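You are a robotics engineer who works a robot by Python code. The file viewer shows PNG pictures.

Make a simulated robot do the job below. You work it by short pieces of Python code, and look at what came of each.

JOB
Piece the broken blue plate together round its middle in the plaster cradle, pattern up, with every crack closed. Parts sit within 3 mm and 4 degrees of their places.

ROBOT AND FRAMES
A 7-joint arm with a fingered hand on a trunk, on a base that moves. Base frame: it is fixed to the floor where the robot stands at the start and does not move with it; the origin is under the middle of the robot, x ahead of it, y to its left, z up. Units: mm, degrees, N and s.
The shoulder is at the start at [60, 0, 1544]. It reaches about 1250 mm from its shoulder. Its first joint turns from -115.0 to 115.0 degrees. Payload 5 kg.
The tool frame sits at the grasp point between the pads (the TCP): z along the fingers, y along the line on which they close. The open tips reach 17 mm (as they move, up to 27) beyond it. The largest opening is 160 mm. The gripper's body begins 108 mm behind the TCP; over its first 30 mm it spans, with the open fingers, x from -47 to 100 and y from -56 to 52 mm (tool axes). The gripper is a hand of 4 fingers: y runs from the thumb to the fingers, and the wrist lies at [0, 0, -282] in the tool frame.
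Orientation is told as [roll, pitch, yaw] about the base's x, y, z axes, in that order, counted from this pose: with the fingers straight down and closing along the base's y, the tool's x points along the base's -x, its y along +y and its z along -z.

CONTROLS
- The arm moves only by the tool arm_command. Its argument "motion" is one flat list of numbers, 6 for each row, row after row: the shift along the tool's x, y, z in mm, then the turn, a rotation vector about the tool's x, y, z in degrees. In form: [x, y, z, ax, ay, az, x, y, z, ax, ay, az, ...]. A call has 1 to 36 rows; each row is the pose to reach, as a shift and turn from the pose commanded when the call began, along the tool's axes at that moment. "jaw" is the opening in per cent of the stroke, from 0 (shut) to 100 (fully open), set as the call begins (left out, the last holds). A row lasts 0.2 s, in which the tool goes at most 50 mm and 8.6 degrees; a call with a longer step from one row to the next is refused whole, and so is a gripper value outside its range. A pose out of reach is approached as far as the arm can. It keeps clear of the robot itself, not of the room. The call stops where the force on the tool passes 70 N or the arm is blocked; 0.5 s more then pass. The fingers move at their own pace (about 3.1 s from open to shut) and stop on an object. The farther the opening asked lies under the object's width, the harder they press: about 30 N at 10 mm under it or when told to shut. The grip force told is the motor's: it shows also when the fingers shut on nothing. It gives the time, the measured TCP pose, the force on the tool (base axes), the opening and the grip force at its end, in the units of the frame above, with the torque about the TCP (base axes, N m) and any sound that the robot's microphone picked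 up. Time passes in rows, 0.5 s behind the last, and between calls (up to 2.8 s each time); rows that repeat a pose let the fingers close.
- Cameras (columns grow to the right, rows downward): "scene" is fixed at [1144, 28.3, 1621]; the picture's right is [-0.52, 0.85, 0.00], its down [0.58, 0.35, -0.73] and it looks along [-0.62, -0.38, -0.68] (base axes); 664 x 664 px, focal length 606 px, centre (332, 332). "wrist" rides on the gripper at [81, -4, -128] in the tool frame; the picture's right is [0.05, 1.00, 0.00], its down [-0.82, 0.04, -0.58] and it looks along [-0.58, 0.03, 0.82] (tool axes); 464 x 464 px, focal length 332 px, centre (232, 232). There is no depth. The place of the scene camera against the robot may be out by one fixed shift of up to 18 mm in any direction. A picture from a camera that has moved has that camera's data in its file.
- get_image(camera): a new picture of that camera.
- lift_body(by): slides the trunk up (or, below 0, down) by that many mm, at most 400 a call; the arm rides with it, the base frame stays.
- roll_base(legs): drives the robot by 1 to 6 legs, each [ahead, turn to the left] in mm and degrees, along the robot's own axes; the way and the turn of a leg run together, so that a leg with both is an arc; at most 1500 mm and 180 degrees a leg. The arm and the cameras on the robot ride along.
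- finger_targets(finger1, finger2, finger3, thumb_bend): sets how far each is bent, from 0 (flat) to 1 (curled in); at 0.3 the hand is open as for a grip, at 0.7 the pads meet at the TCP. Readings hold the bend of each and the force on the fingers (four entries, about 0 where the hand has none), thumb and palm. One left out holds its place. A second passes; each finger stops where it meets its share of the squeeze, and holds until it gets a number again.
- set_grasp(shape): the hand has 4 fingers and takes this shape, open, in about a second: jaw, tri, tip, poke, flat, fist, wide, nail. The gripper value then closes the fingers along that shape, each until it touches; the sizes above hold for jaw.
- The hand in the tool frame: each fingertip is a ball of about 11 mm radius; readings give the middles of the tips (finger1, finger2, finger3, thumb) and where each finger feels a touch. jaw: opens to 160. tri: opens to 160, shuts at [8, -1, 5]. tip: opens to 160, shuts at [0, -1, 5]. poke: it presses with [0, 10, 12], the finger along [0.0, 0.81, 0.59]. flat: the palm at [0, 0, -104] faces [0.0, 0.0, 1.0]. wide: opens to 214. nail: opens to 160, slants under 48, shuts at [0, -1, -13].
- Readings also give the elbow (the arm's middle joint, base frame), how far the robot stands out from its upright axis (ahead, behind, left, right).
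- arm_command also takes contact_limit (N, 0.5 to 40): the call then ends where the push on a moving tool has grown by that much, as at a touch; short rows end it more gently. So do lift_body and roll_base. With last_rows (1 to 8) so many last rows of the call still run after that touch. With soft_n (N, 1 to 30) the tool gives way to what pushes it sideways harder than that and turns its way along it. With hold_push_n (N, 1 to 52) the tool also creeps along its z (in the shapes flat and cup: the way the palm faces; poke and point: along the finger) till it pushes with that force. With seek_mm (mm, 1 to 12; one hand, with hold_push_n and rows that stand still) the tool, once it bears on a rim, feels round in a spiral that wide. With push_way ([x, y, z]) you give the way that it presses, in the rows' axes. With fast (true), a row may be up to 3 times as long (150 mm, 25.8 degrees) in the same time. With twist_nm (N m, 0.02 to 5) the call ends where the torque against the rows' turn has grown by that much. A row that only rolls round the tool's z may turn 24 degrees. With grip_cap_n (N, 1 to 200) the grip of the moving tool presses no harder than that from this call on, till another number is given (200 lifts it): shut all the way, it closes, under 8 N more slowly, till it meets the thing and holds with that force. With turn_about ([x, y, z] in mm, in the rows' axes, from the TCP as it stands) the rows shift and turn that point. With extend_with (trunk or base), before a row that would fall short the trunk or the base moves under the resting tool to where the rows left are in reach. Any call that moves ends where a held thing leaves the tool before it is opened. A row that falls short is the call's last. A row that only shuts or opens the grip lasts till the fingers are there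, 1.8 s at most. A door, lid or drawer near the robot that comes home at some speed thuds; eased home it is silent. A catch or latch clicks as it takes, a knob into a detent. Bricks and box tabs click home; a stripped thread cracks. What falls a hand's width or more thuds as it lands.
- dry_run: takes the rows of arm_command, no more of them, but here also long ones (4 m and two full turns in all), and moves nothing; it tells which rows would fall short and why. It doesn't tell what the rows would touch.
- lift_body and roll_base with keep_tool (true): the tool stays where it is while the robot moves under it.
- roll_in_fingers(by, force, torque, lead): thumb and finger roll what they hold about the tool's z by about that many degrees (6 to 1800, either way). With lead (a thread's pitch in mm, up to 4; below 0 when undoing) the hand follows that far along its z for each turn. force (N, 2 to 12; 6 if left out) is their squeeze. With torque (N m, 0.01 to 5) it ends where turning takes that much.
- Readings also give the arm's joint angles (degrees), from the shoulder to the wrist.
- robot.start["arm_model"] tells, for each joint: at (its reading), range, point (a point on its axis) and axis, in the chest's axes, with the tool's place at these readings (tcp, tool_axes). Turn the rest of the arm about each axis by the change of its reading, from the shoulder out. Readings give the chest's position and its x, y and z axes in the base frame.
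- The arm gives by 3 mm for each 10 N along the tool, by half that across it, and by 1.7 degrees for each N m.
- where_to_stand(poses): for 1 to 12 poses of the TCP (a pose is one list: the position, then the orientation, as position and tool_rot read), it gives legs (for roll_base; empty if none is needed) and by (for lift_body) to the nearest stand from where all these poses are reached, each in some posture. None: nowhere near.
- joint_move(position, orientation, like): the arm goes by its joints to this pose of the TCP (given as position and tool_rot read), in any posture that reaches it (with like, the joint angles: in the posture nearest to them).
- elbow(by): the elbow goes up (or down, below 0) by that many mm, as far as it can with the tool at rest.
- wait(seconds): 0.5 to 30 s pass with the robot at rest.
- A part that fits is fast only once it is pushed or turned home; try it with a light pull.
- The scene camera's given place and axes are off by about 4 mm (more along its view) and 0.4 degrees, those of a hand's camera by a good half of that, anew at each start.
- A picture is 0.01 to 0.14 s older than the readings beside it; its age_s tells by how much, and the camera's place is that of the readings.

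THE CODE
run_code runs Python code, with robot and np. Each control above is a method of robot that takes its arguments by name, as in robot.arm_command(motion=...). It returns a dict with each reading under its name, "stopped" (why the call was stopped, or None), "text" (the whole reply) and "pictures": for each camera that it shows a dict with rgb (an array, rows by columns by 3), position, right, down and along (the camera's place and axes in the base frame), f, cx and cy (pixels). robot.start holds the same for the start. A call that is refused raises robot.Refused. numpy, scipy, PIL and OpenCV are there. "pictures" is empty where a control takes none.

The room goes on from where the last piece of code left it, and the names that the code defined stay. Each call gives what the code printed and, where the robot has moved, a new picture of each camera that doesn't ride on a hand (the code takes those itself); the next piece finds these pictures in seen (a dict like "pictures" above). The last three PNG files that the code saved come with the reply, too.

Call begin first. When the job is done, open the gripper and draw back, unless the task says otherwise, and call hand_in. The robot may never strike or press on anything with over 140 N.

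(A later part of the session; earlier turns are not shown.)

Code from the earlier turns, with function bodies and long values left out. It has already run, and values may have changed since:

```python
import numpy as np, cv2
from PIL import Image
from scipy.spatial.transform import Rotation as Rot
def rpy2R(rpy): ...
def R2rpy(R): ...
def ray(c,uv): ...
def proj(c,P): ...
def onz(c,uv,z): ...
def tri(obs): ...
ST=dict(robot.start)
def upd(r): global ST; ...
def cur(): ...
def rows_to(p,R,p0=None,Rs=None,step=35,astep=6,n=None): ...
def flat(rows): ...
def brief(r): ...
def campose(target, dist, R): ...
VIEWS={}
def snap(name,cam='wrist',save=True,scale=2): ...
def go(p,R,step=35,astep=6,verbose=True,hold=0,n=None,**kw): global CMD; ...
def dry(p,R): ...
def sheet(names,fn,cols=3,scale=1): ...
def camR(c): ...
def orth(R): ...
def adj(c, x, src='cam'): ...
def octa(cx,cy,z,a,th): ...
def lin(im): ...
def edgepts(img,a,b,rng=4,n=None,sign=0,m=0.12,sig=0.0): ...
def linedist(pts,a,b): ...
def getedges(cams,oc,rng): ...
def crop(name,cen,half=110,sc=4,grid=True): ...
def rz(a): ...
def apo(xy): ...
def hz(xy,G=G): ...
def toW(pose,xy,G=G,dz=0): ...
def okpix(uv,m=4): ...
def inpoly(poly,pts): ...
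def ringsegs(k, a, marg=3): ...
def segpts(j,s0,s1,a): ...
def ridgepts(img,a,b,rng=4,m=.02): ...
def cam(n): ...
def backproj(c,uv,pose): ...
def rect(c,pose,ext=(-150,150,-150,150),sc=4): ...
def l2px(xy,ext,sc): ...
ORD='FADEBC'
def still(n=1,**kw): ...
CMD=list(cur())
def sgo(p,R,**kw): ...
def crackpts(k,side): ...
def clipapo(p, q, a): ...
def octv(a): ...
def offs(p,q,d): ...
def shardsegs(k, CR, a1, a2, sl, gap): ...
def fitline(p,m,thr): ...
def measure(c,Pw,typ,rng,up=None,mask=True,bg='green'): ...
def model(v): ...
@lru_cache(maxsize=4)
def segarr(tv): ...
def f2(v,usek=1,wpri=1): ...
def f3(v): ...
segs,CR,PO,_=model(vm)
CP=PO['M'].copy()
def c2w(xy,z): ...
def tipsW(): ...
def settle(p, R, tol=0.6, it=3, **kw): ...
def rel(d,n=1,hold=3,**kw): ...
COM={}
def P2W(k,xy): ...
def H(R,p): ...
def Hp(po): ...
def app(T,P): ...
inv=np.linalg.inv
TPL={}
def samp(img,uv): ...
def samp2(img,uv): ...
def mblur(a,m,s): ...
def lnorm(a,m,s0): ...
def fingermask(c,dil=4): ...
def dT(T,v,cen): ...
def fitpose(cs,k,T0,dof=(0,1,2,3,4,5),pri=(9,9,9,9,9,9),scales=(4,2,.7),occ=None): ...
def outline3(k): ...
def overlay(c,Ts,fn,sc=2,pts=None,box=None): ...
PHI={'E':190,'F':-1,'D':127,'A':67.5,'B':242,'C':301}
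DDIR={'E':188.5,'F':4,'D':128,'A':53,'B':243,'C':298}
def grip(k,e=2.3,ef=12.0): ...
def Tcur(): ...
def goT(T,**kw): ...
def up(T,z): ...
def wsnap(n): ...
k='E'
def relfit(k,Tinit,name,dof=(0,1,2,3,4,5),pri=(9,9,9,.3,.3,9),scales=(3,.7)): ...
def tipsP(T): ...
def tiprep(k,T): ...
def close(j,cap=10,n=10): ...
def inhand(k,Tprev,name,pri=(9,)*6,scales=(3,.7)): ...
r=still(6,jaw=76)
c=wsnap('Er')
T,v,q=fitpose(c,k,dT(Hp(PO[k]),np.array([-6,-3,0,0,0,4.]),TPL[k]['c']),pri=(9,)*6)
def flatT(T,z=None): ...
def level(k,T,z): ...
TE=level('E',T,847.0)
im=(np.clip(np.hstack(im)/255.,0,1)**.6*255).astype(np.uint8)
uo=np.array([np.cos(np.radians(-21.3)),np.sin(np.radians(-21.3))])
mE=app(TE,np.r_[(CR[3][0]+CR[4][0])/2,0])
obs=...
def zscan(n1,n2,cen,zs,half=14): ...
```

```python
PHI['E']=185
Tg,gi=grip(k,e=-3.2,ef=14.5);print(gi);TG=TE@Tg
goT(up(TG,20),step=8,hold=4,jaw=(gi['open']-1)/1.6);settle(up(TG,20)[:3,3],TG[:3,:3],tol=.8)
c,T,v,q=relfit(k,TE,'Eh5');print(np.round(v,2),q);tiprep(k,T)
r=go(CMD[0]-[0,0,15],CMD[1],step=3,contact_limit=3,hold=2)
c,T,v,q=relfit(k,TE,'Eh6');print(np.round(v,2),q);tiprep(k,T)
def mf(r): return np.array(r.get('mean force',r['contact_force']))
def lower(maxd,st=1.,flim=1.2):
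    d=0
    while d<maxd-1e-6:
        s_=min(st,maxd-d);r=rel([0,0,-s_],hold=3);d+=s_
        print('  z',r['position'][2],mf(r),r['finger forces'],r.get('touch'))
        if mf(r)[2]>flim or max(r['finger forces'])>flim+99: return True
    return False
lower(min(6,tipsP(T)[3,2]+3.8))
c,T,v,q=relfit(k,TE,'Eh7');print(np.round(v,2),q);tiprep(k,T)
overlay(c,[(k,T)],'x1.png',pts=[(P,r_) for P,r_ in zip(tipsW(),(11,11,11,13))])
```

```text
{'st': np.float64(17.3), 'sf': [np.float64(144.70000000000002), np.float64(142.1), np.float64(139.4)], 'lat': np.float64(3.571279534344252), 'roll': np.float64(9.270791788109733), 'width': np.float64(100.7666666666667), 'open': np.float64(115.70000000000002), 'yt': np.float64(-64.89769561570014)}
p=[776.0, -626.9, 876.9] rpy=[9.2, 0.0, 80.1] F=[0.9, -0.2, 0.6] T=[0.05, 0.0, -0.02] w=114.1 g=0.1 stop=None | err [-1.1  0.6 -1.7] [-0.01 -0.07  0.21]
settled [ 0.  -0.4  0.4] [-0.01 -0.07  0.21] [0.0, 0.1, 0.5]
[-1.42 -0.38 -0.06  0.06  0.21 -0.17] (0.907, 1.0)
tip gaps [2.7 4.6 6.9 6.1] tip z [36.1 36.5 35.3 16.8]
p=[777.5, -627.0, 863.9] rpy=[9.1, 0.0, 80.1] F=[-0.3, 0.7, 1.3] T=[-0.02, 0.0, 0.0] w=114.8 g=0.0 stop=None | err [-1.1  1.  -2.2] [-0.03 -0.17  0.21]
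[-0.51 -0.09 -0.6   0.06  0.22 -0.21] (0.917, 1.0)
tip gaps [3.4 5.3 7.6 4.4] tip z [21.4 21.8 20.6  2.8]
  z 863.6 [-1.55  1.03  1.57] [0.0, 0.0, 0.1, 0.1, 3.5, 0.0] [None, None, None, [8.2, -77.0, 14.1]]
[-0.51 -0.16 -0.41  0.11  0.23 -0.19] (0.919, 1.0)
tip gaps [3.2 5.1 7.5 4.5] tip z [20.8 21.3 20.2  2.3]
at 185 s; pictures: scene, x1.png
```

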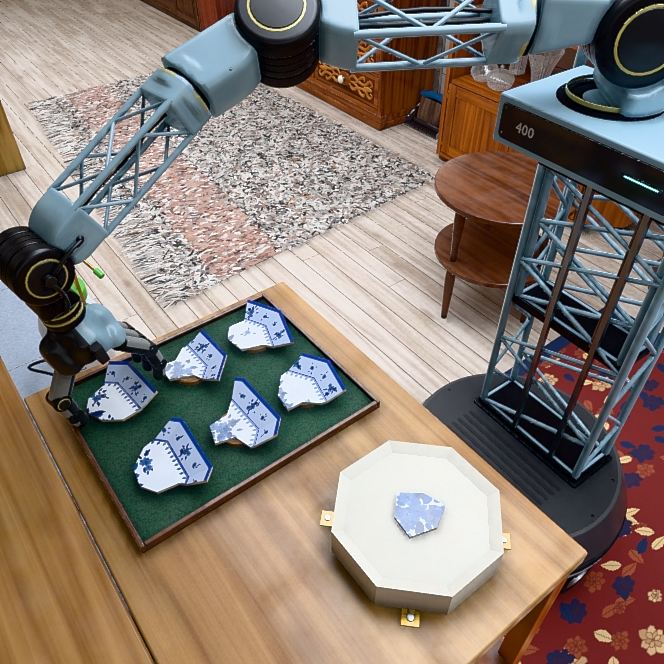

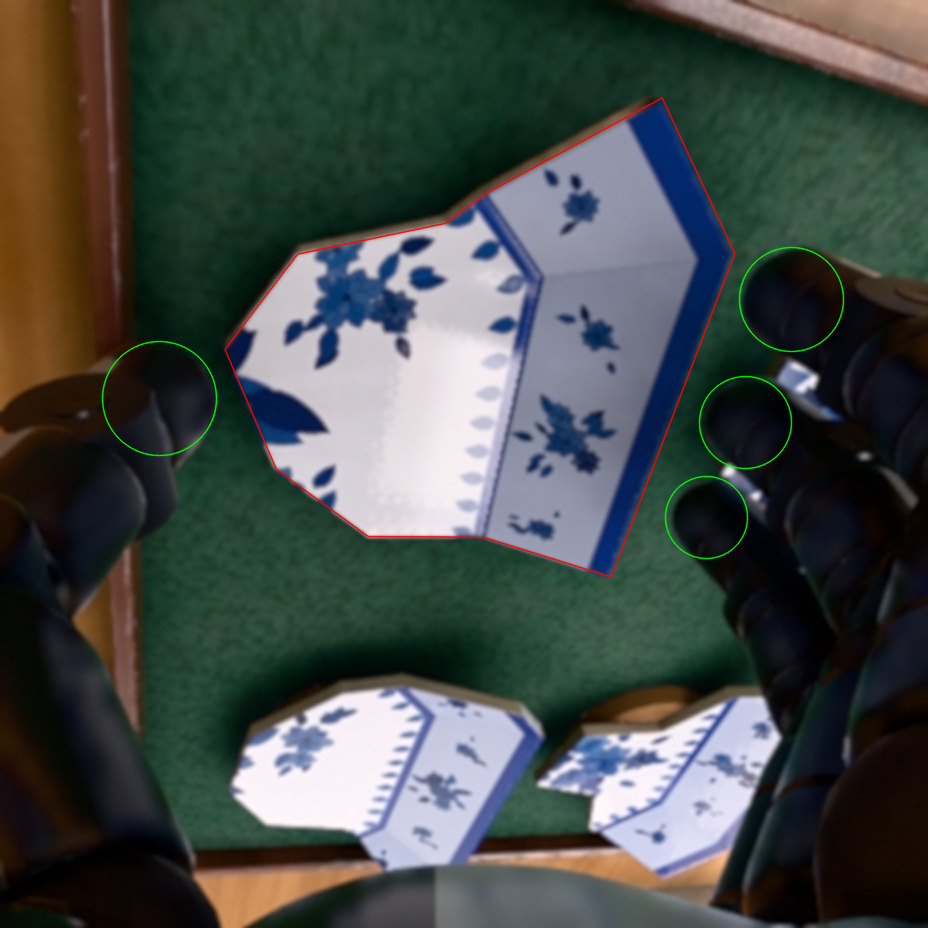

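```python
yo=CMD[1][:,1].copy();yo[2]=0;yo/=np.linalg.norm(yo)
r=rel(yo*11,n=8,hold=2);print(brief(r),r['finger forces'],r.get('touch'))
c,T,v,q=relfit(k,dT(TE,np.array([-5,0,0,0,0,0.]),TPL[k]['c']),'Eh8');print(np.round(v,2),q);tiprep(k,T)
TE=level('E',T,847.)
r=rel(-yo*3,n=2,hold=2)
lower(6.5,1.3)
c,T,v,q=relfit(k,TE,'Eh9');print(np.round(v,2),q);tiprep(k,T)
overlay(c,[(k,T)],'x1.png',pts=[(P,r_) for P,r_ in zip(tipsW(),(11,11,11,13))])
```

```text
p=[768.3, -624.2, 861.7] rpy=[9.0, 0.0, 80.1] F=[0.2, -1.4, 0.6] T=[-0.03, -0.01, -0.01] w=115.8 g=0.0 stop=None [0.1, 0.1, 0.0, 0.0, 0.5, 0.0] [None, None, None, [2.5, -60.1, 8.0]]
[ 1.52  1.57 -1.76  0.07  0.16 -0.34] (0.917, 1.0)
tip gaps [ 9.9 11.9 14.3  0.3] tip z [20.3 20.7 19.5  1.7]
  z 862.5 [-0.34  0.4   0.02] [0.0, 0.0, 0.0, 0.1, 0.0, 0.0] None
  z 860.5 [ 0.36 -0.11  0.18] [0.0, 0.0, 0.0, 0.0, 0.0, 0.0] None
  z 860.0 [-0.05 -0.11  0.16] [0.1, 0.0, 0.0, 0.0, 0.0, 0.1] None
  z 858.5 [-0.14  0.04 -0.15] [0.1, 0.0, 0.0, 0.0, 0.1, 0.0] None
  z 856.9 [ 0.01 -0.09  0.4 ] [0.1, 0.1, 0.1, 0.0, 0.5, 0.1] [None, None, None, [-0.6, -78.9, 17.4]]
[-0.42 -1.69 -0.58  0.06  0.2  -0.24] (0.914, 1.0)
tip gaps [ 6.1  8.2 10.7  2.1] tip z [14.3 14.7 13.5 -4.2]
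at 193 s; pictures: scene, x1.png
```

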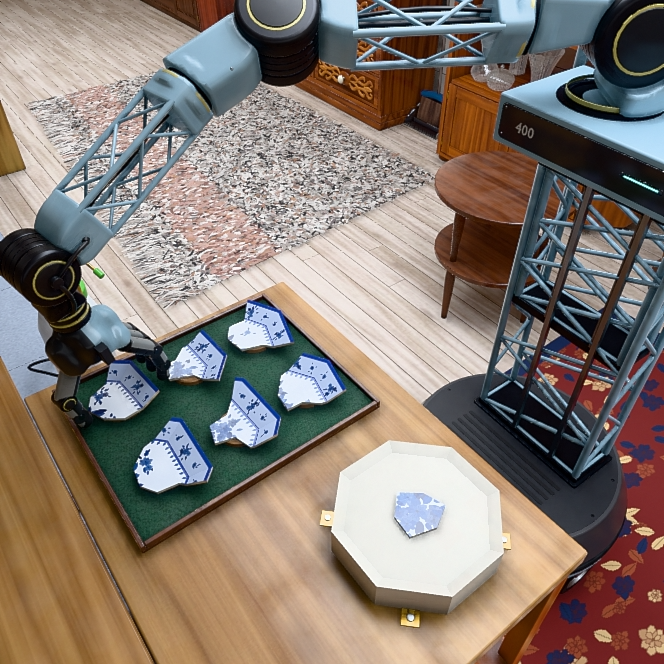

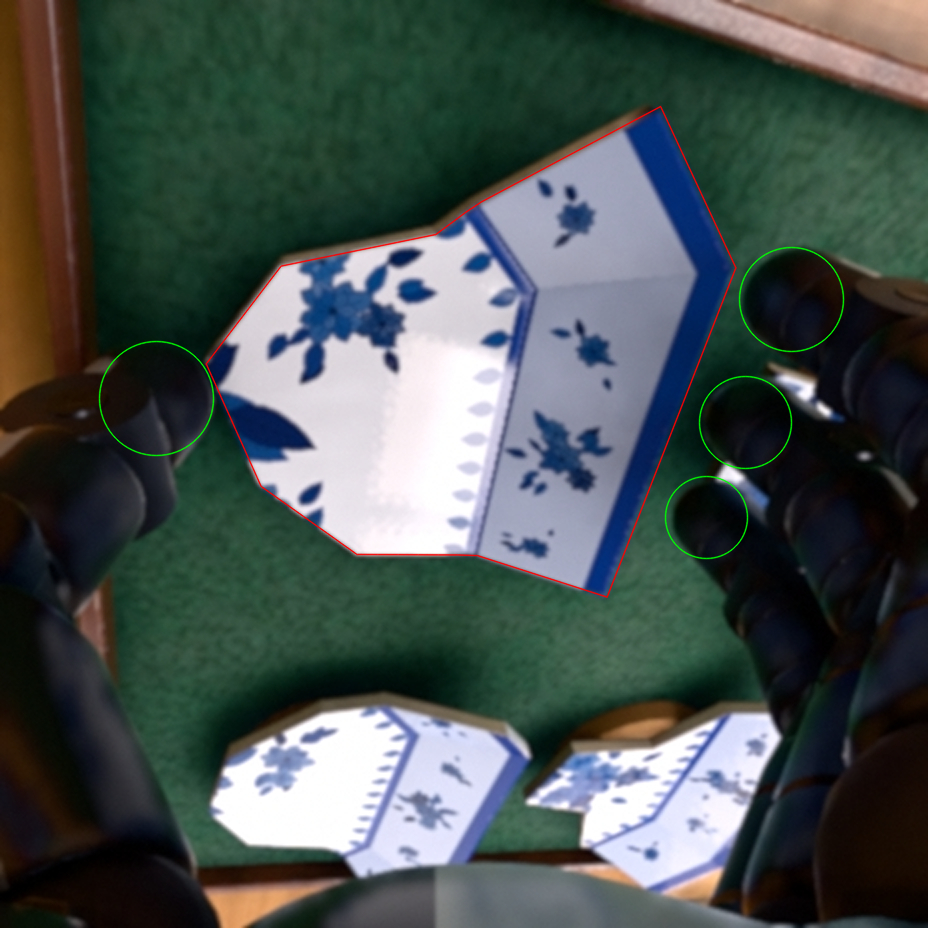

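```python
Th=inv(Tcur())@T
r=close(50,cap=7,n=8)
c,T,Th=inhand(k,Th,'Eg3')
r=upd(robot.wait(seconds=2));print(brief(r),r['finger forces'],r['fingertips'],r.get('touch'))
c,T,Th=inhand(k,Th,'Eg4')
overlay(c,[(k,T)],'x1.png',pts=[(P,r_) for P,r_ in zip(tipsW(),(11,11,11,13))])
```

```text
p=[771.2, -626.8, 856.6] rpy=[9.0, 0.0, 80.1] F=[0.3, 0.6, 0.4] T=[-0.01, -0.05, -0.02] w=95.2 g=7.0 stop=None [3.7, 2.3, 1.1, 0.0, 6.6, 0.0] [[30.3, 60.1, 6.3], [-0.2, 56.7, 6.2], [-30.7, 55.6, 6.7], [0.5, -64.4, 3.8]] [[30.8, 51.4, 5.2], [0.8, 47.9, 5.4], [-29.3, 45.9, 4.9], [2.4, -54.7, 5.8]]
Eg3 d [-0.9 -0.5  0.3  0.   0.5  0.4] (0.92, 1.0) tilt [  0.1   0.7 -15.2] com [ 764.8 -625.8  846.5]
tip gaps [-2.6 -3.1 -1.3 -1.7] tip z [12.7 12.3 11.5 -2.8]
p=[771.2, -626.7, 856.6] rpy=[9.0, 0.0, 80.1] F=[-0.4, -0.2, 0.0] T=[0.0, -0.06, 0.06] w=95.2 g=6.7 stop=None [3.6, 2.3, 1.0, 0.0, 6.6, 0.0] [[30.3, 60.1, 6.3], [-0.2, 56.7, 6.2], [-30.7, 55.6, 6.7], [0.5, -64.4, 3.8]] [[30.7, 50.7, 4.9], [1.1, 47.4, 4.7], [-29.1, 44.9, 5.4], [1.7, -54.5, 5.1]]
Eg4 d [ 0. -0.  0.  0.  0. -0.] (0.915, 1.0) tilt [  0.1   0.7 -15.2] com [ 764.9 -625.7  846.5]
tip gaps [-2.5 -3.1 -1.2 -1.7] tip z [12.7 12.2 11.5 -2.8]
at 197 s; pictures: scene, x1.png
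```

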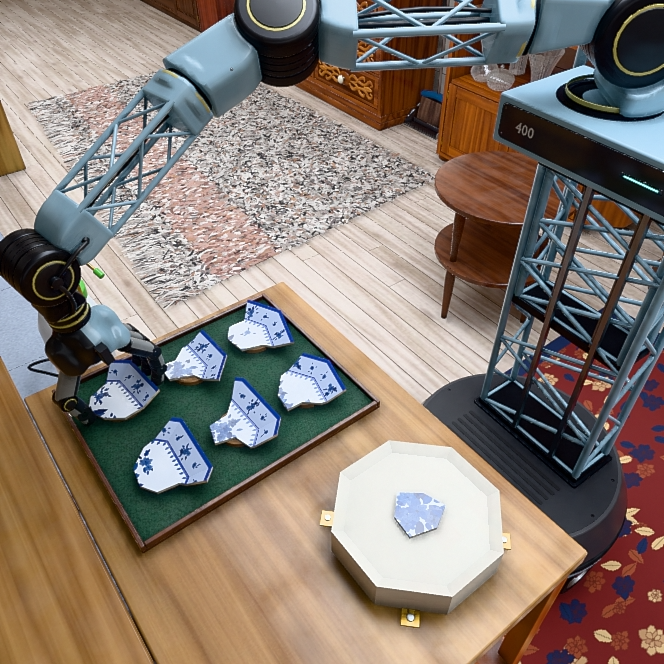

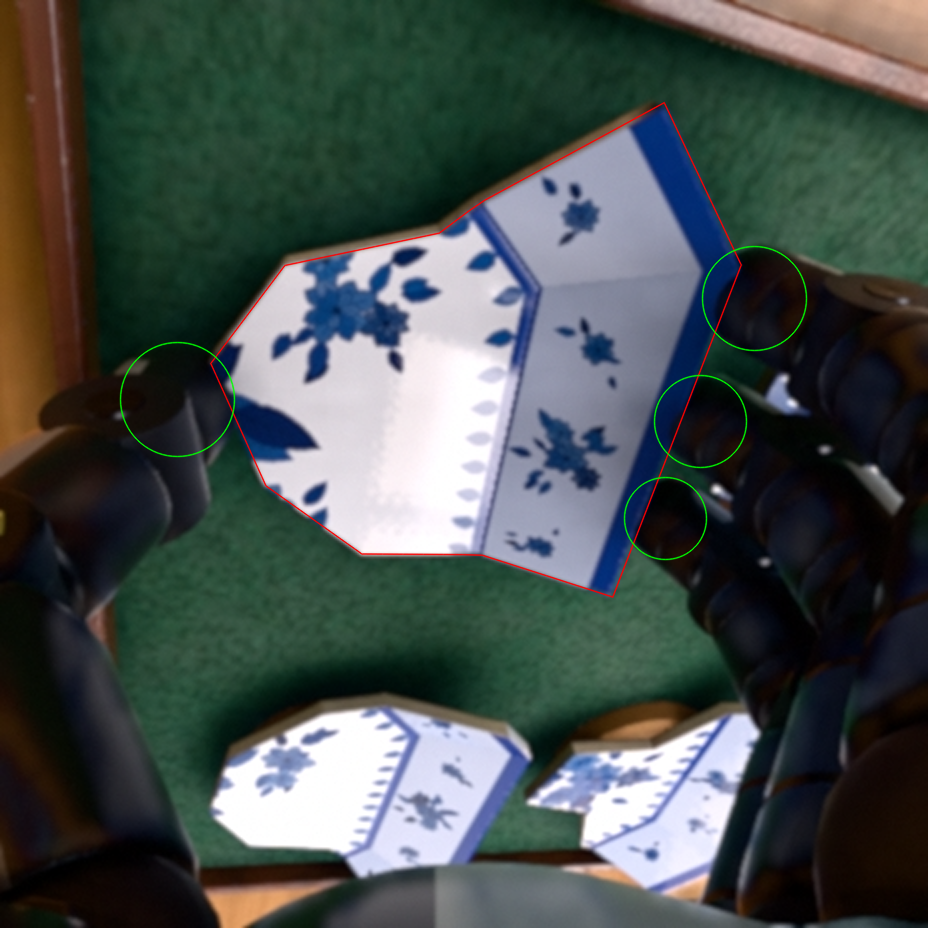

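```python
r=rel([0,0,6.],n=4,hold=2);print(brief(r),r['finger forces'],r.get('touch'))
c,T,Th=inhand(k,Th,'Eg5')
for i in range(2):
    r=upd(robot.wait(seconds=4));print(brief(r),r['finger forces'],r['fingertips'],r.get('touch'))
    c,T,Th=inhand(k,Th,'Eg%d'%(6+i))
overlay(c,[(k,T)],'x1.png',pts=[(P,r_) for P,r_ in zip(tipsW(),(11,11,11,13))])
```

```text
p=[770.5, -625.9, 861.7] rpy=[9.1, 0.0, 80.1] F=[-0.5, 0.1, -1.6] T=[-0.03, 0.0, -0.01] w=94.8 g=7.0 stop=None [3.4, 2.1, 0.9, 0.0, 6.7, 0.0] [[31.3, 51.0, 4.7], [1.6, 48.3, 4.6], [-28.7, 44.9, 4.8], [2.4, -53.9, 6.0]]
Eg5 d [ 0.1 -0.  -0.2 -0.4  0.1  0. ] (0.919, 1.0) tilt [ -0.3   0.9 -15.2] com [ 764.3 -625.   851.4]
tip gaps [-2.4 -2.9 -1.1 -1.8] tip z [12.6 12.4 11.8 -2.5]
p=[770.5, -625.9, 861.6] rpy=[9.1, 0.0, 80.1] F=[0.0, -0.1, -1.3] T=[-0.03, 0.0, 0.0] w=94.8 g=7.1 stop=None [3.5, 2.2, 1.0, 0.1, 6.7, 0.1] [[30.3, 60.1, 6.3], [-0.2, 56.7, 6.2], [-30.7, 55.6, 6.7], [0.5, -64.4, 3.8]] [[30.9, 50.3, 4.6], [1.0, 48.8, 5.7], [-29.2, 44.7, 5.0], [1.8, -53.4, 6.0]]
Eg6 d [-0. -0.  0. -0.  0.  0.] (0.92, 1.0) tilt [ -0.3   0.9 -15.2] com [ 764.3 -625.   851.3]
tip gaps [-2.4 -2.9 -1.1 -1.8] tip z [12.6 12.4 11.8 -2.5]
p=[770.6, -625.9, 861.6] rpy=[9.1, 0.0, 80.1] F=[-0.4, 0.2, -1.0] T=[-0.01, 0.01, 0.01] w=94.8 g=7.3 stop=None [3.5, 2.1, 0.9, 0.0, 6.7, 0.0] [[30.3, 60.1, 6.3], [-0.2, 56.7, 6.2], [-30.7, 55.6, 6.7], [0.5, -64.4, 3.8]] [[30.8, 51.3, 4.7], [1.5, 47.6, 5.2], [-29.1, 44.5, 5.1], [2.1, -53.7, 5.8]]
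Eg7 d [ 0. -0. -0. -0.  0. -0.] (0.92, 1.0) tilt [ -0.3   0.9 -15.2] com [ 764.4 -625.   851.3]
tip gaps [-2.4 -2.9 -1.1 -1.8] tip z [12.6 12.4 11.8 -2.5]
at 206 s; pictures: scene, x1.png
```

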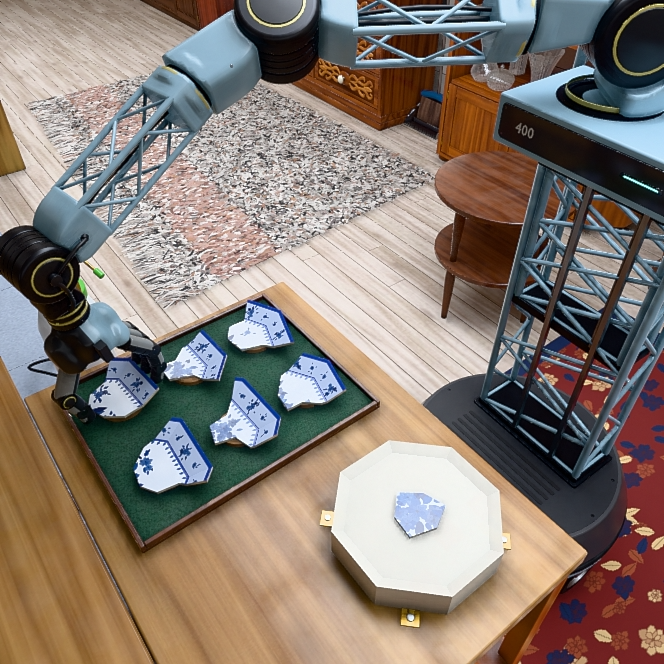

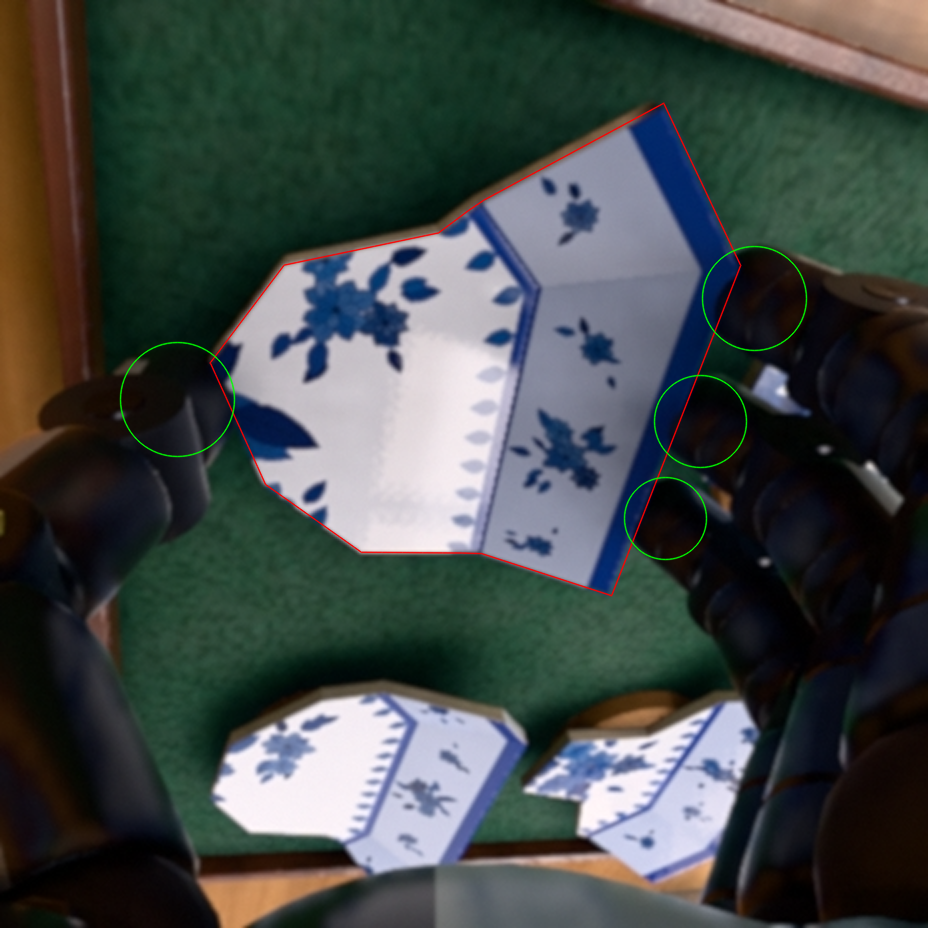

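```python
def smooth(T,v=26,w=4.5,**kw):
    global CMD
    p,R=T[:3,3],T[:3,:3]
    d=CMD[1].T@(p-CMD[0]);rv=Rot.from_matrix(CMD[1].T@R).as_rotvec(degrees=True)
    n=int(np.ceil(max(np.linalg.norm(d)/v,np.linalg.norm(rv)/w)*1.3))+2
    assert n<=34,n
    u=(np.arange(n)+.5)/n;sp=np.minimum(1,np.minimum(u,1-u)/.23);s_=np.cumsum(sp)/sp.sum()
    rows=[np.r_[d*x,rv*x] for x in s_]+[np.r_[d,rv]]*2
    t=robot.dry_run(motion=flat(rows))['text']
    if not t.startswith('every'): raise RuntimeError(t[:400])
    r=upd(robot.arm_command(motion=flat(rows),**kw))
    CMD=list(cur()) if r['stopped'] else [p.copy(),R.copy()]
    print(brief(r),r['finger forces'],r['joint angles'],np.round(np.array(r['position'])-p,1))
    if r['stopped']: raise RuntimeError(r['stopped'])
    return r
TC=Hp(CP)   # plate frame when assembled (z = top of floor)
def under(k):
    P=TPL[k]['P'][TPL[k]['dist']>-.1].reshape(-1,3);return np.vstack([P,outline3(k)])-[0,0,6]
def cradleclear(Pc):  # Pc in plate frame (floor at -6)
    a=apo(Pc);ins=a<112.7
    return (Pc[:,2]+5.9-np.maximum(0,a-96.2)*.49)[ins].min()
def placepose(k,Th,d,side=0,marg=1.0):
    ph=np.radians(PHI[k]);ax=np.array([-np.sin(ph),np.cos(ph),0]);dd=np.radians(DDIR[k])
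    off=np.array([np.cos(dd),np.sin(dd),0])*d+np.array([-np.sin(dd),np.cos(dd),0])*side
    tip=np.array(ST['fingertips'][3]);U_=under(k);i=ORD.index(k);cen=np.r_[COM[k],-3]
    for tilt in np.arange(0,16,.1):
        T=H(np.eye(3),off)@dT(np.eye(4),np.r_[0,0,0,ax*tilt],cen)
        T[2,3]-=cradleclear(app(T,U_));Tt=T@inv(Th)
        low=min(app(Tt,tip)[2]-13,app(Tt,tip+[0,-8,12.9])[2])
        if low>marg: break
    m=app(T,np.r_[(CR[i][0]+CR[(i+1)%6][0])/2,-6])
    print('tilt',round(tilt,1),'inner underside above floor',round(m[2]+5.9,1),'com apo',apo(app(T,np.r_[COM[k],1.5])).round(1))
    return T
Tp=placepose(k,Th,12);TT=TC@Tp@inv(Th);print(TT[:3,3],R2rpy(TT[:3,:3]))
smooth(up(H(CMD[1],CMD[0]),75))
T1=up(TT,35);print(T1[2,3],CMD[0])
smooth(T1)
c,T,Th=inhand(k,Th,'Ec0')
smooth(up(TT,15))
c,T,Th=inhand(k,Th,'Ec1')
TM,v,q=fitpose(c,'M',TC,dof=(0,1,2,5),pri=(1.5,1.5,1,9,9,.3));print('M',np.round(v,2),q)
def ovc(c,Ts,fn='x1.png',sc=2):
    overlay(c,Ts,fn,sc=sc,pts=[(P,r_) for P,r_ in zip(tipsW(),(11,11,11,13))])
ovc(c,[(k,T),('M',TC)])
```

```text
tilt 7.3 inner underside above floor 14.8 com apo 100.1
[628.56653359 -80.77015097 889.76446179] [ 0.865002   -0.19912095 74.14854077]
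p=[769.5, -628.3, 938.5] rpy=[9.4, -0.4, 79.9] F=[0.0, 0.3, -1.1] T=[-0.01, 0.04, -0.02] w=94.8 g=7.1 stop=None [3.4, 2.2, 0.8, 0.0, 6.7, 0.0] [39.6, 81.1, 54.2, 60.8, 117.7, -74.0, -1.0] [-1.3 -1.7 -1.1]
924.7644617914377 [ 770.76413869 -626.64185848  939.61325941]
p=[626.4, -80.7, 923.9] rpy=[1.3, -0.3, 74.5] F=[0.9, 0.1, -2.2] T=[0.05, 0.0, -0.04] w=95.0 g=7.1 stop=None [3.5, 2.2, 0.8, 0.0, 6.2, 0.0] [20.9, 65.5, 52.0, 126.7, 91.7, -45.4, 88.8] [-2.2  0.1 -0.9]
Ec0 d [ 0.1 -0.  -0.2 -0.2  0.1  0. ] (0.932, 1.0) tilt [  0.5  -6.7 -20.9] com [621.8 -79.6 912.6]
tip gaps [-2.4 -2.8 -2.2 -1.9] tip z [12.5 12.5 11.5 -2.1]
p=[627.8, -81.2, 905.1] rpy=[1.3, -0.3, 74.5] F=[0.1, -0.3, -1.4] T=[-0.01, 0.0, 0.02] w=95.0 g=7.1 stop=None [3.5, 2.1, 0.8, 0.1, 6.3, 0.0] [20.0, 67.1, 50.3, 125.9, 89.5, -44.8, 89.9] [-0.8 -0.4  0.3]
Ec1 d [ 0. -0.  0. -0. -0.  0.] (0.933, 1.0) tilt [  0.5  -6.7 -20.9] com [623.2 -80.1 893.8]
tip gaps [-2.4 -2.7 -2.2 -1.9] tip z [12.5 12.4 11.5 -2.1]
M [ 0.02 -0.2  -0.12  0.    0.    0.01] (0.978, 0.49)
at 216 s; pictures: scene, x1.png
```

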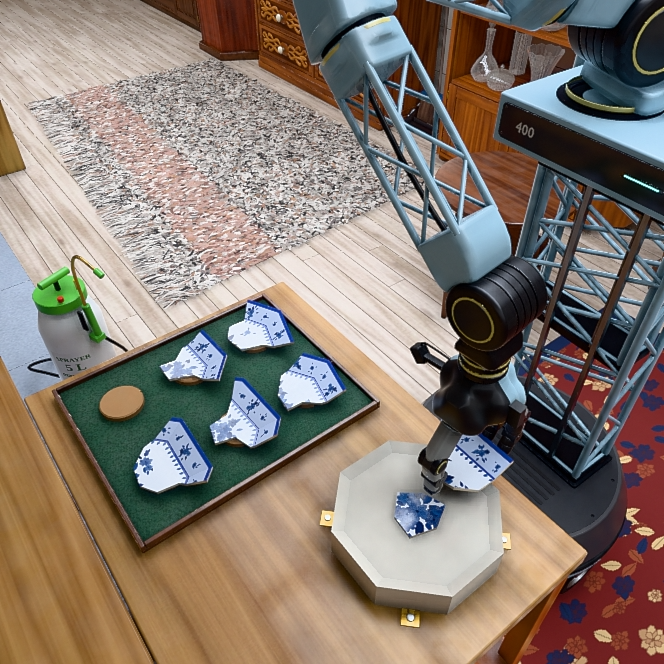

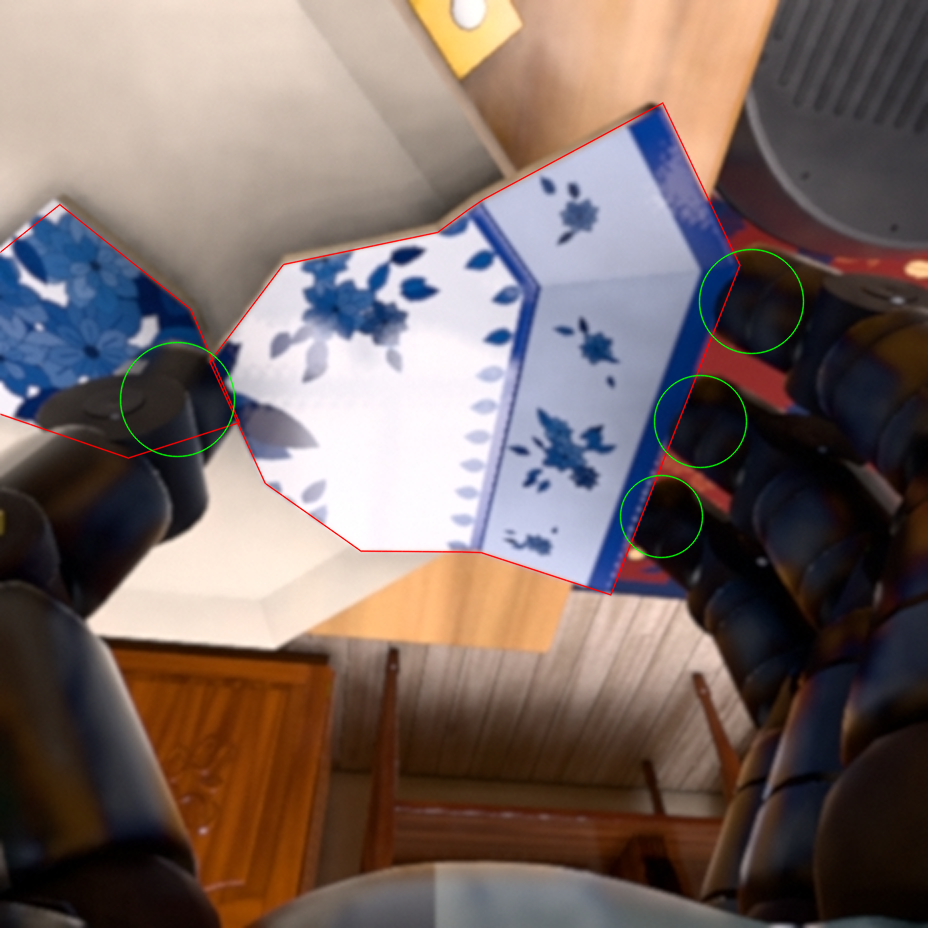

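```python
def rep(k,T,TMm=None,nm=''):
    TMm=TC if TMm is None else TMm
    Tr=inv(TMm)@T;cm=np.r_[COM[k],0];dd=np.radians(DDIR[k]);u=np.array([np.cos(dd),np.sin(dd),0]);w=np.array([-u[1],u[0],0])
    d=app(Tr,cm)-cm;rv=Rot.from_matrix(Tr[:3,:3]).as_rotvec(degrees=True)
    print(nm,k,'out %.1f side %.1f up %.1f | tilt out %.1f side %.1f yaw %.1f'%(d@u,d@w,d[2],rv@w,rv@u,rv[2]),'cradle clear %.1f'%cradleclear(app(Tr,under(k))))
    return Tr
Tp=placepose(k,Th,12);TT=TC@Tp@inv(Th)
goT(up(TT,4),step=3,hold=2);settle(up(TT,4)[:3,3],TT[:3,:3],tol=.8)
c,T,Th=inhand(k,Th,'Ec2');TM,v,q=fitpose(c,'M',TC,dof=(0,1,2,5),pri=(1.5,1.5,1,9,9,.3));print('M',np.round(v,2),q);rep(k,T,TM)
for i in range(6):
    r=rel([0,0,-1],hold=5);print(r['position'],mf(r),r['finger forces'],r['touch'][3]);rep(k,Tcur()@Th)
    if mf(r)[2]>-.5: break
c,T,Th=inhand(k,Th,'Ec3');TM,v,q=fitpose(c,'M',TC,dof=(0,1,2,5),pri=(1.5,1.5,1,9,9,.3));print('M',np.round(v,2),q);rep(k,T,TM)
print(tipsP(TM)[3])
ovc(c,[(k,T),('M',TM)])
```

```text
tilt 7.1 inner underside above floor 14.6 com apo 100.1
p=[627.3, -81.1, 893.4] rpy=[1.2, -0.6, 74.1] F=[-0.2, 0.1, -1.7] T=[-0.03, 0.0, 0.06] w=95.0 g=7.1 stop=None | err [-1.2 -0.4 -0.5] [ 0.29  0.2  -0.04]
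settled [-1.1 -0.1  0.9] [-0.17  0.02  0.06] [0.2, 0.1, -1.5]
Ec2 d [ 0.  -0.  -0.  -0.1  0.   0. ] (0.935, 1.0) tilt [  0.4  -7.1 -21.1] com [622.9 -79.8 883.5]
tip gaps [-2.4 -2.7 -2.2 -2. ] tip z [12.4 12.4 11.6 -2.1]
M [-1.   -0.32 -0.48  0.    0.   -0.07] (0.934, 0.38)
 E out 12.3 side 0.3 up 13.0 | tilt out 7.1 side 0.7 yaw 0.1 cradle clear 5.6
[628.9, -81.2, 893.8] [ 0.11  0.19 -1.26] [3.6, 2.0, 0.8, 0.1, 6.3, 0.0] [2.5, -53.9, 6.0]
 E out 11.8 side 0.4 up 11.6 | tilt out 7.1 side 0.7 yaw 0.1 cradle clear 4.2
[628.1, -80.4, 892.9] [ 0.05  0.02 -1.04] [3.5, 2.1, 0.8, 0.1, 6.3, 0.0] [2.0, -53.2, 6.5]
 E out 12.8 side -0.2 up 10.7 | tilt out 7.1 side 0.7 yaw 0.1 cradle clear 3.0
[628.2, -80.3, 892.4] [ 0.01  0.11 -1.01] [3.5, 2.1, 0.8, 0.0, 6.4, 0.0] [2.4, -54.3, 6.6]
 E out 12.7 side -0.3 up 10.2 | tilt out 7.1 side 0.7 yaw 0.1 cradle clear 2.6
[627.7, -80.4, 889.7] [-0.02  0.35 -1.18] [3.5, 2.1, 0.7, 0.0, 6.4, 0.0] [2.5, -54.5, 6.1]
 E out 13.2 side -0.1 up 7.5 | tilt out 7.1 side 0.7 yaw 0.1 cradle clear -0.3
[628.1, -81.9, 891.0] [ 0.   -0.1  -0.59] [3.4, 2.1, 0.7, 0.0, 6.4, 0.1] [2.1, -53.8, 5.6]
 E out 12.4 side 1.3 up 8.8 | tilt out 7.1 side 0.7 yaw 0.1 cradle clear 1.3
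[628.2, -81.9, 891.0] [ 0.06 -0.07 -0.27] [3.5, 2.1, 0.8, 0.0, 6.4, 0.0] [1.9, -53.5, 5.7]
 E out 12.3 side 1.3 up 8.8 | tilt out 7.1 side 0.7 yaw 0.1 cradle clear 1.3
Ec3 d [ 0.  -0.1  0.1 -0.4 -0.   0. ] (0.937, 1.0) tilt [ -0.   -7.1 -21.1] com [623.7 -80.9 879.7]
tip gaps [-2.3 -2.7 -2.2 -2. ] tip z [12.1 12.4 11.7 -2.1]
M [ 0.57  0.    0.17  0.    0.   -0.07] (0.891, 0.33)
 E out 12.9 side 1.4 up 8.7 | tilt out 7.0 side 1.1 yaw 0.2 cradle clear 1.2
[-31.60170508  -8.16084047  15.09725428]
at 227 s; pictures: scene, x1.png
```

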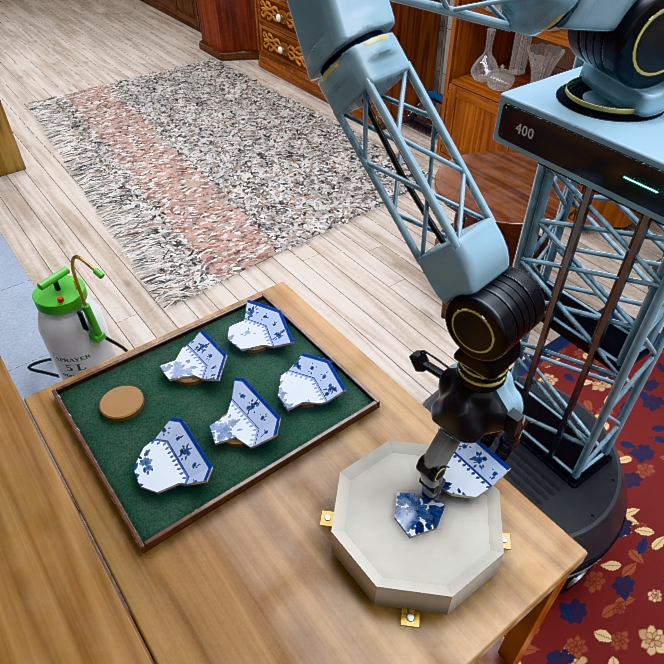

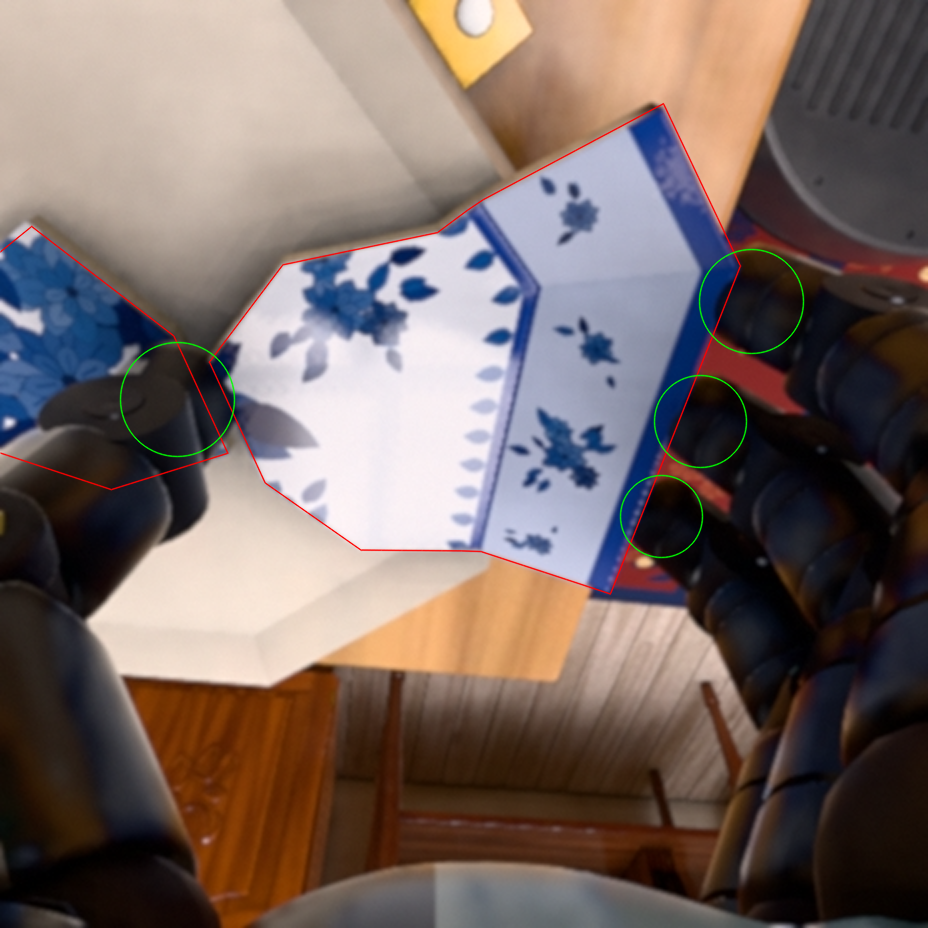

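```python
r=rel([0,0,-1],hold=4);print(r['position'],mf(r),r['finger forces'],r['touch'][3])
r=still(6,jaw=109/1.6);print(brief(r),r['finger forces'],r['fingertips'],r.get('touch'),[l for l in r['text'].split('\n') if 'sound' in l or 'heard' in l])
def restpose(k,d):
    ph=np.radians(PHI[k]);ax=np.array([-np.sin(ph),np.cos(ph),0]);dd=np.radians(DDIR[k]);off=np.array([np.cos(dd),np.sin(dd),0])*d
    T=H(np.eye(3),off)@dT(np.eye(4),np.r_[0,0,0,-ax*np.degrees(min(d*.48,8)/65)],np.r_[COM[k],-3]);T[2,3]-=cradleclear(app(T,under(k)));return T
c=wsnap('Ec4');T,v,q=fitpose(c,k,TC@restpose(k,11),scales=(6,3,.7));print(q)
TM,v,q=fitpose(c,'M',TC,dof=(0,1,2,5),pri=(1.5,1.5,1,9,9,.3));print('M',np.round(v,2),q);rep(k,T,TM);tiprep(k,T)
ovc(c,[(k,T),('M',TM)])
```

```text
[628.2, -81.9, 888.8] [ 0.18 -0.22  1.7 ] [3.3, 2.0, 0.7, 0.0, 6.7, 0.0] [1.1, -53.6, 5.3]
p=[628.2, -81.9, 888.3] rpy=[0.9, -0.2, 74.2] F=[0.6, -1.2, -0.1] T=[0.01, -0.03, -0.03] w=109.9 g=0.1 stop=None [0.0, 0.0, 0.1, 0.0, 0.0, 0.0] [[30.0, 65.3, 6.0], [0.6, 65.3, 6.8], [-29.3, 64.6, 6.9], [-0.2, -68.3, 4.8]] None []
(0.963, 0.99)
M [-0.27 -0.71 -0.21  0.    0.    0.01] (0.932, 0.25)
 E out -0.0 side 0.3 up 0.5 | tilt out -0.6 side -0.0 yaw -0.1 cradle clear -0.2
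tip gaps [ 16.   18.8  21.  -10.3] tip z [11.2 10.5 10.5 11.8]
at 230 s; pictures: scene, x1.png
```

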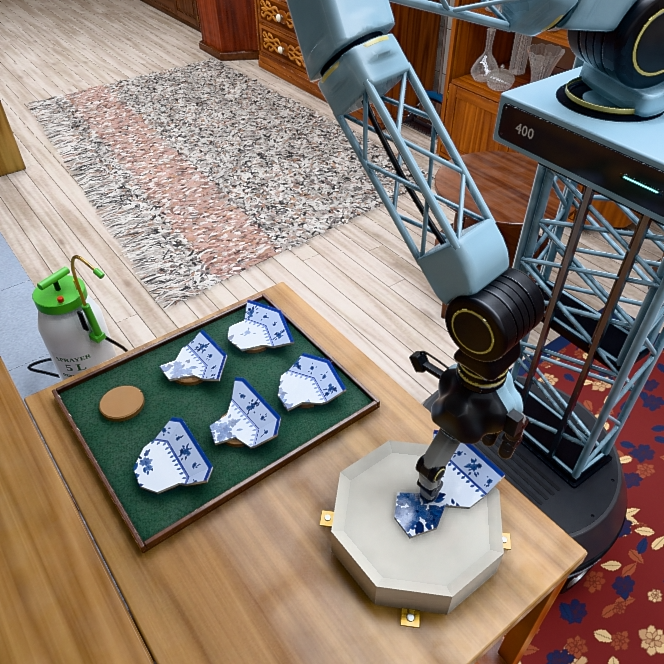

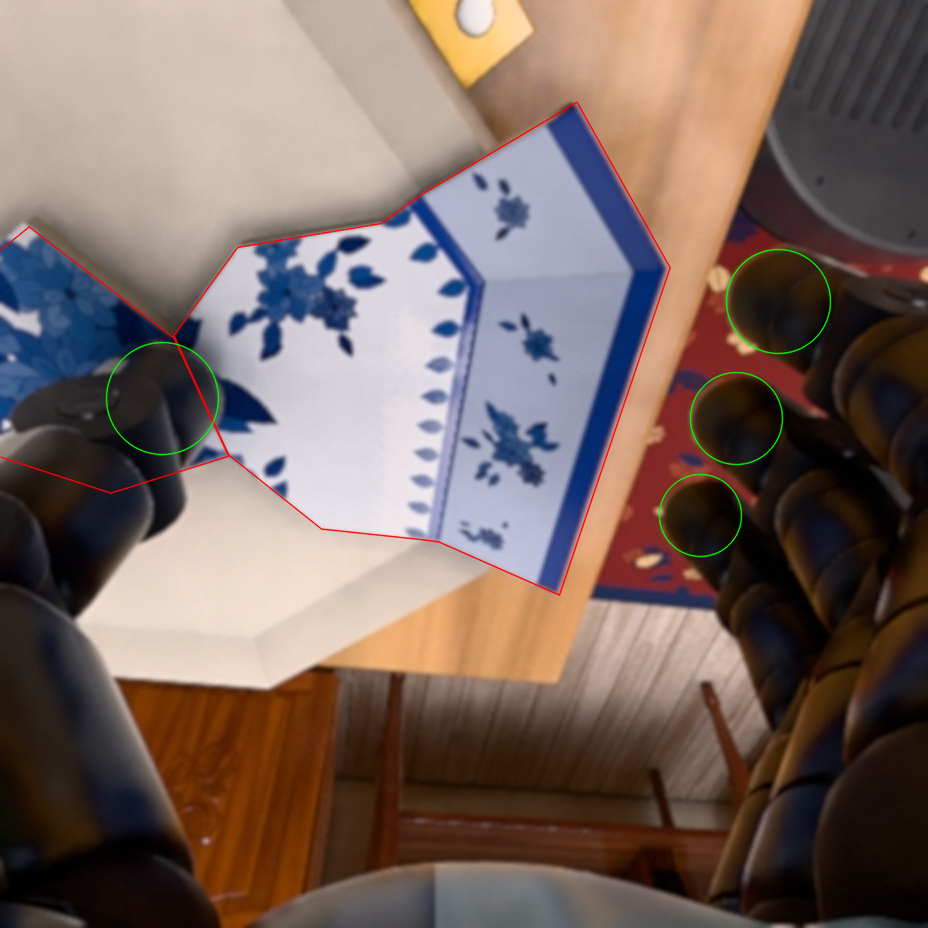

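```python
rel([0,0,70],n=6,hold=0,jaw=None) if False else rel([0,0,70],n=6,hold=0)
PLACED={'E':np.eye(4)}
def cradlefit(c):
    # refine the camera against the cradle's top edges / middle piece: returns measured plate frame
    TM,v,q=fitpose(c,'M',TC,dof=(0,1,2,5),pri=(1.5,1.5,1,9,9,.5));return TM,v,q
def survey(name,yaw=110,pitch=32,dist=270,show=True):
    R=rpy2R([0,pitch,yaw]);p=campose([722,-104,870],dist,R)
    smooth(H(R,p),v=40,w=6.5,jaw=100)
    c=wsnap(name);TM,v,q=cradlefit(c);print('M',np.round(v,2),q);Ts=[('M',TM)]
    for kk in PLACED:
        T,v,q=fitpose(c,kk,TM@PLACED[kk],pri=(9,9,1,1,1,9));PLACED[kk]=rep(kk,T,TM,str(q));Ts.append((kk,T))
    im=rect(c,np.r_[TM[:2,3],flatT(TM),TM[2,3]],(-145,145,-145,145),4);Image.fromarray(im).save('x2.png')
    return c,TM
c,TM=survey('s1')
```

```text
p=[730.9, -116.4, 988.3] rpy=[0.1, 31.6, 109.8] F=[-0.3, 0.1, -0.6] T=[-0.01, 0.01, 0.01] w=160.0 g=0.0 stop=None [0.0, 0.0, 0.0, 0.0, 0.0, 0.1] [2.5, 58.8, 45.9, 119.1, 85.5, -67.2, 66.1] [ 0.2 -0.1 -0.1]
M [ 0.25 -0.4   0.08  0.    0.   -0.02] (0.958, 1.0)
(0.937, 0.94) E out -0.2 side 0.2 up 1.1 | tilt out -0.6 side -0.1 yaw -0.2 cradle clear 0.4
at 235 s; pictures: scene, x2.png
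```

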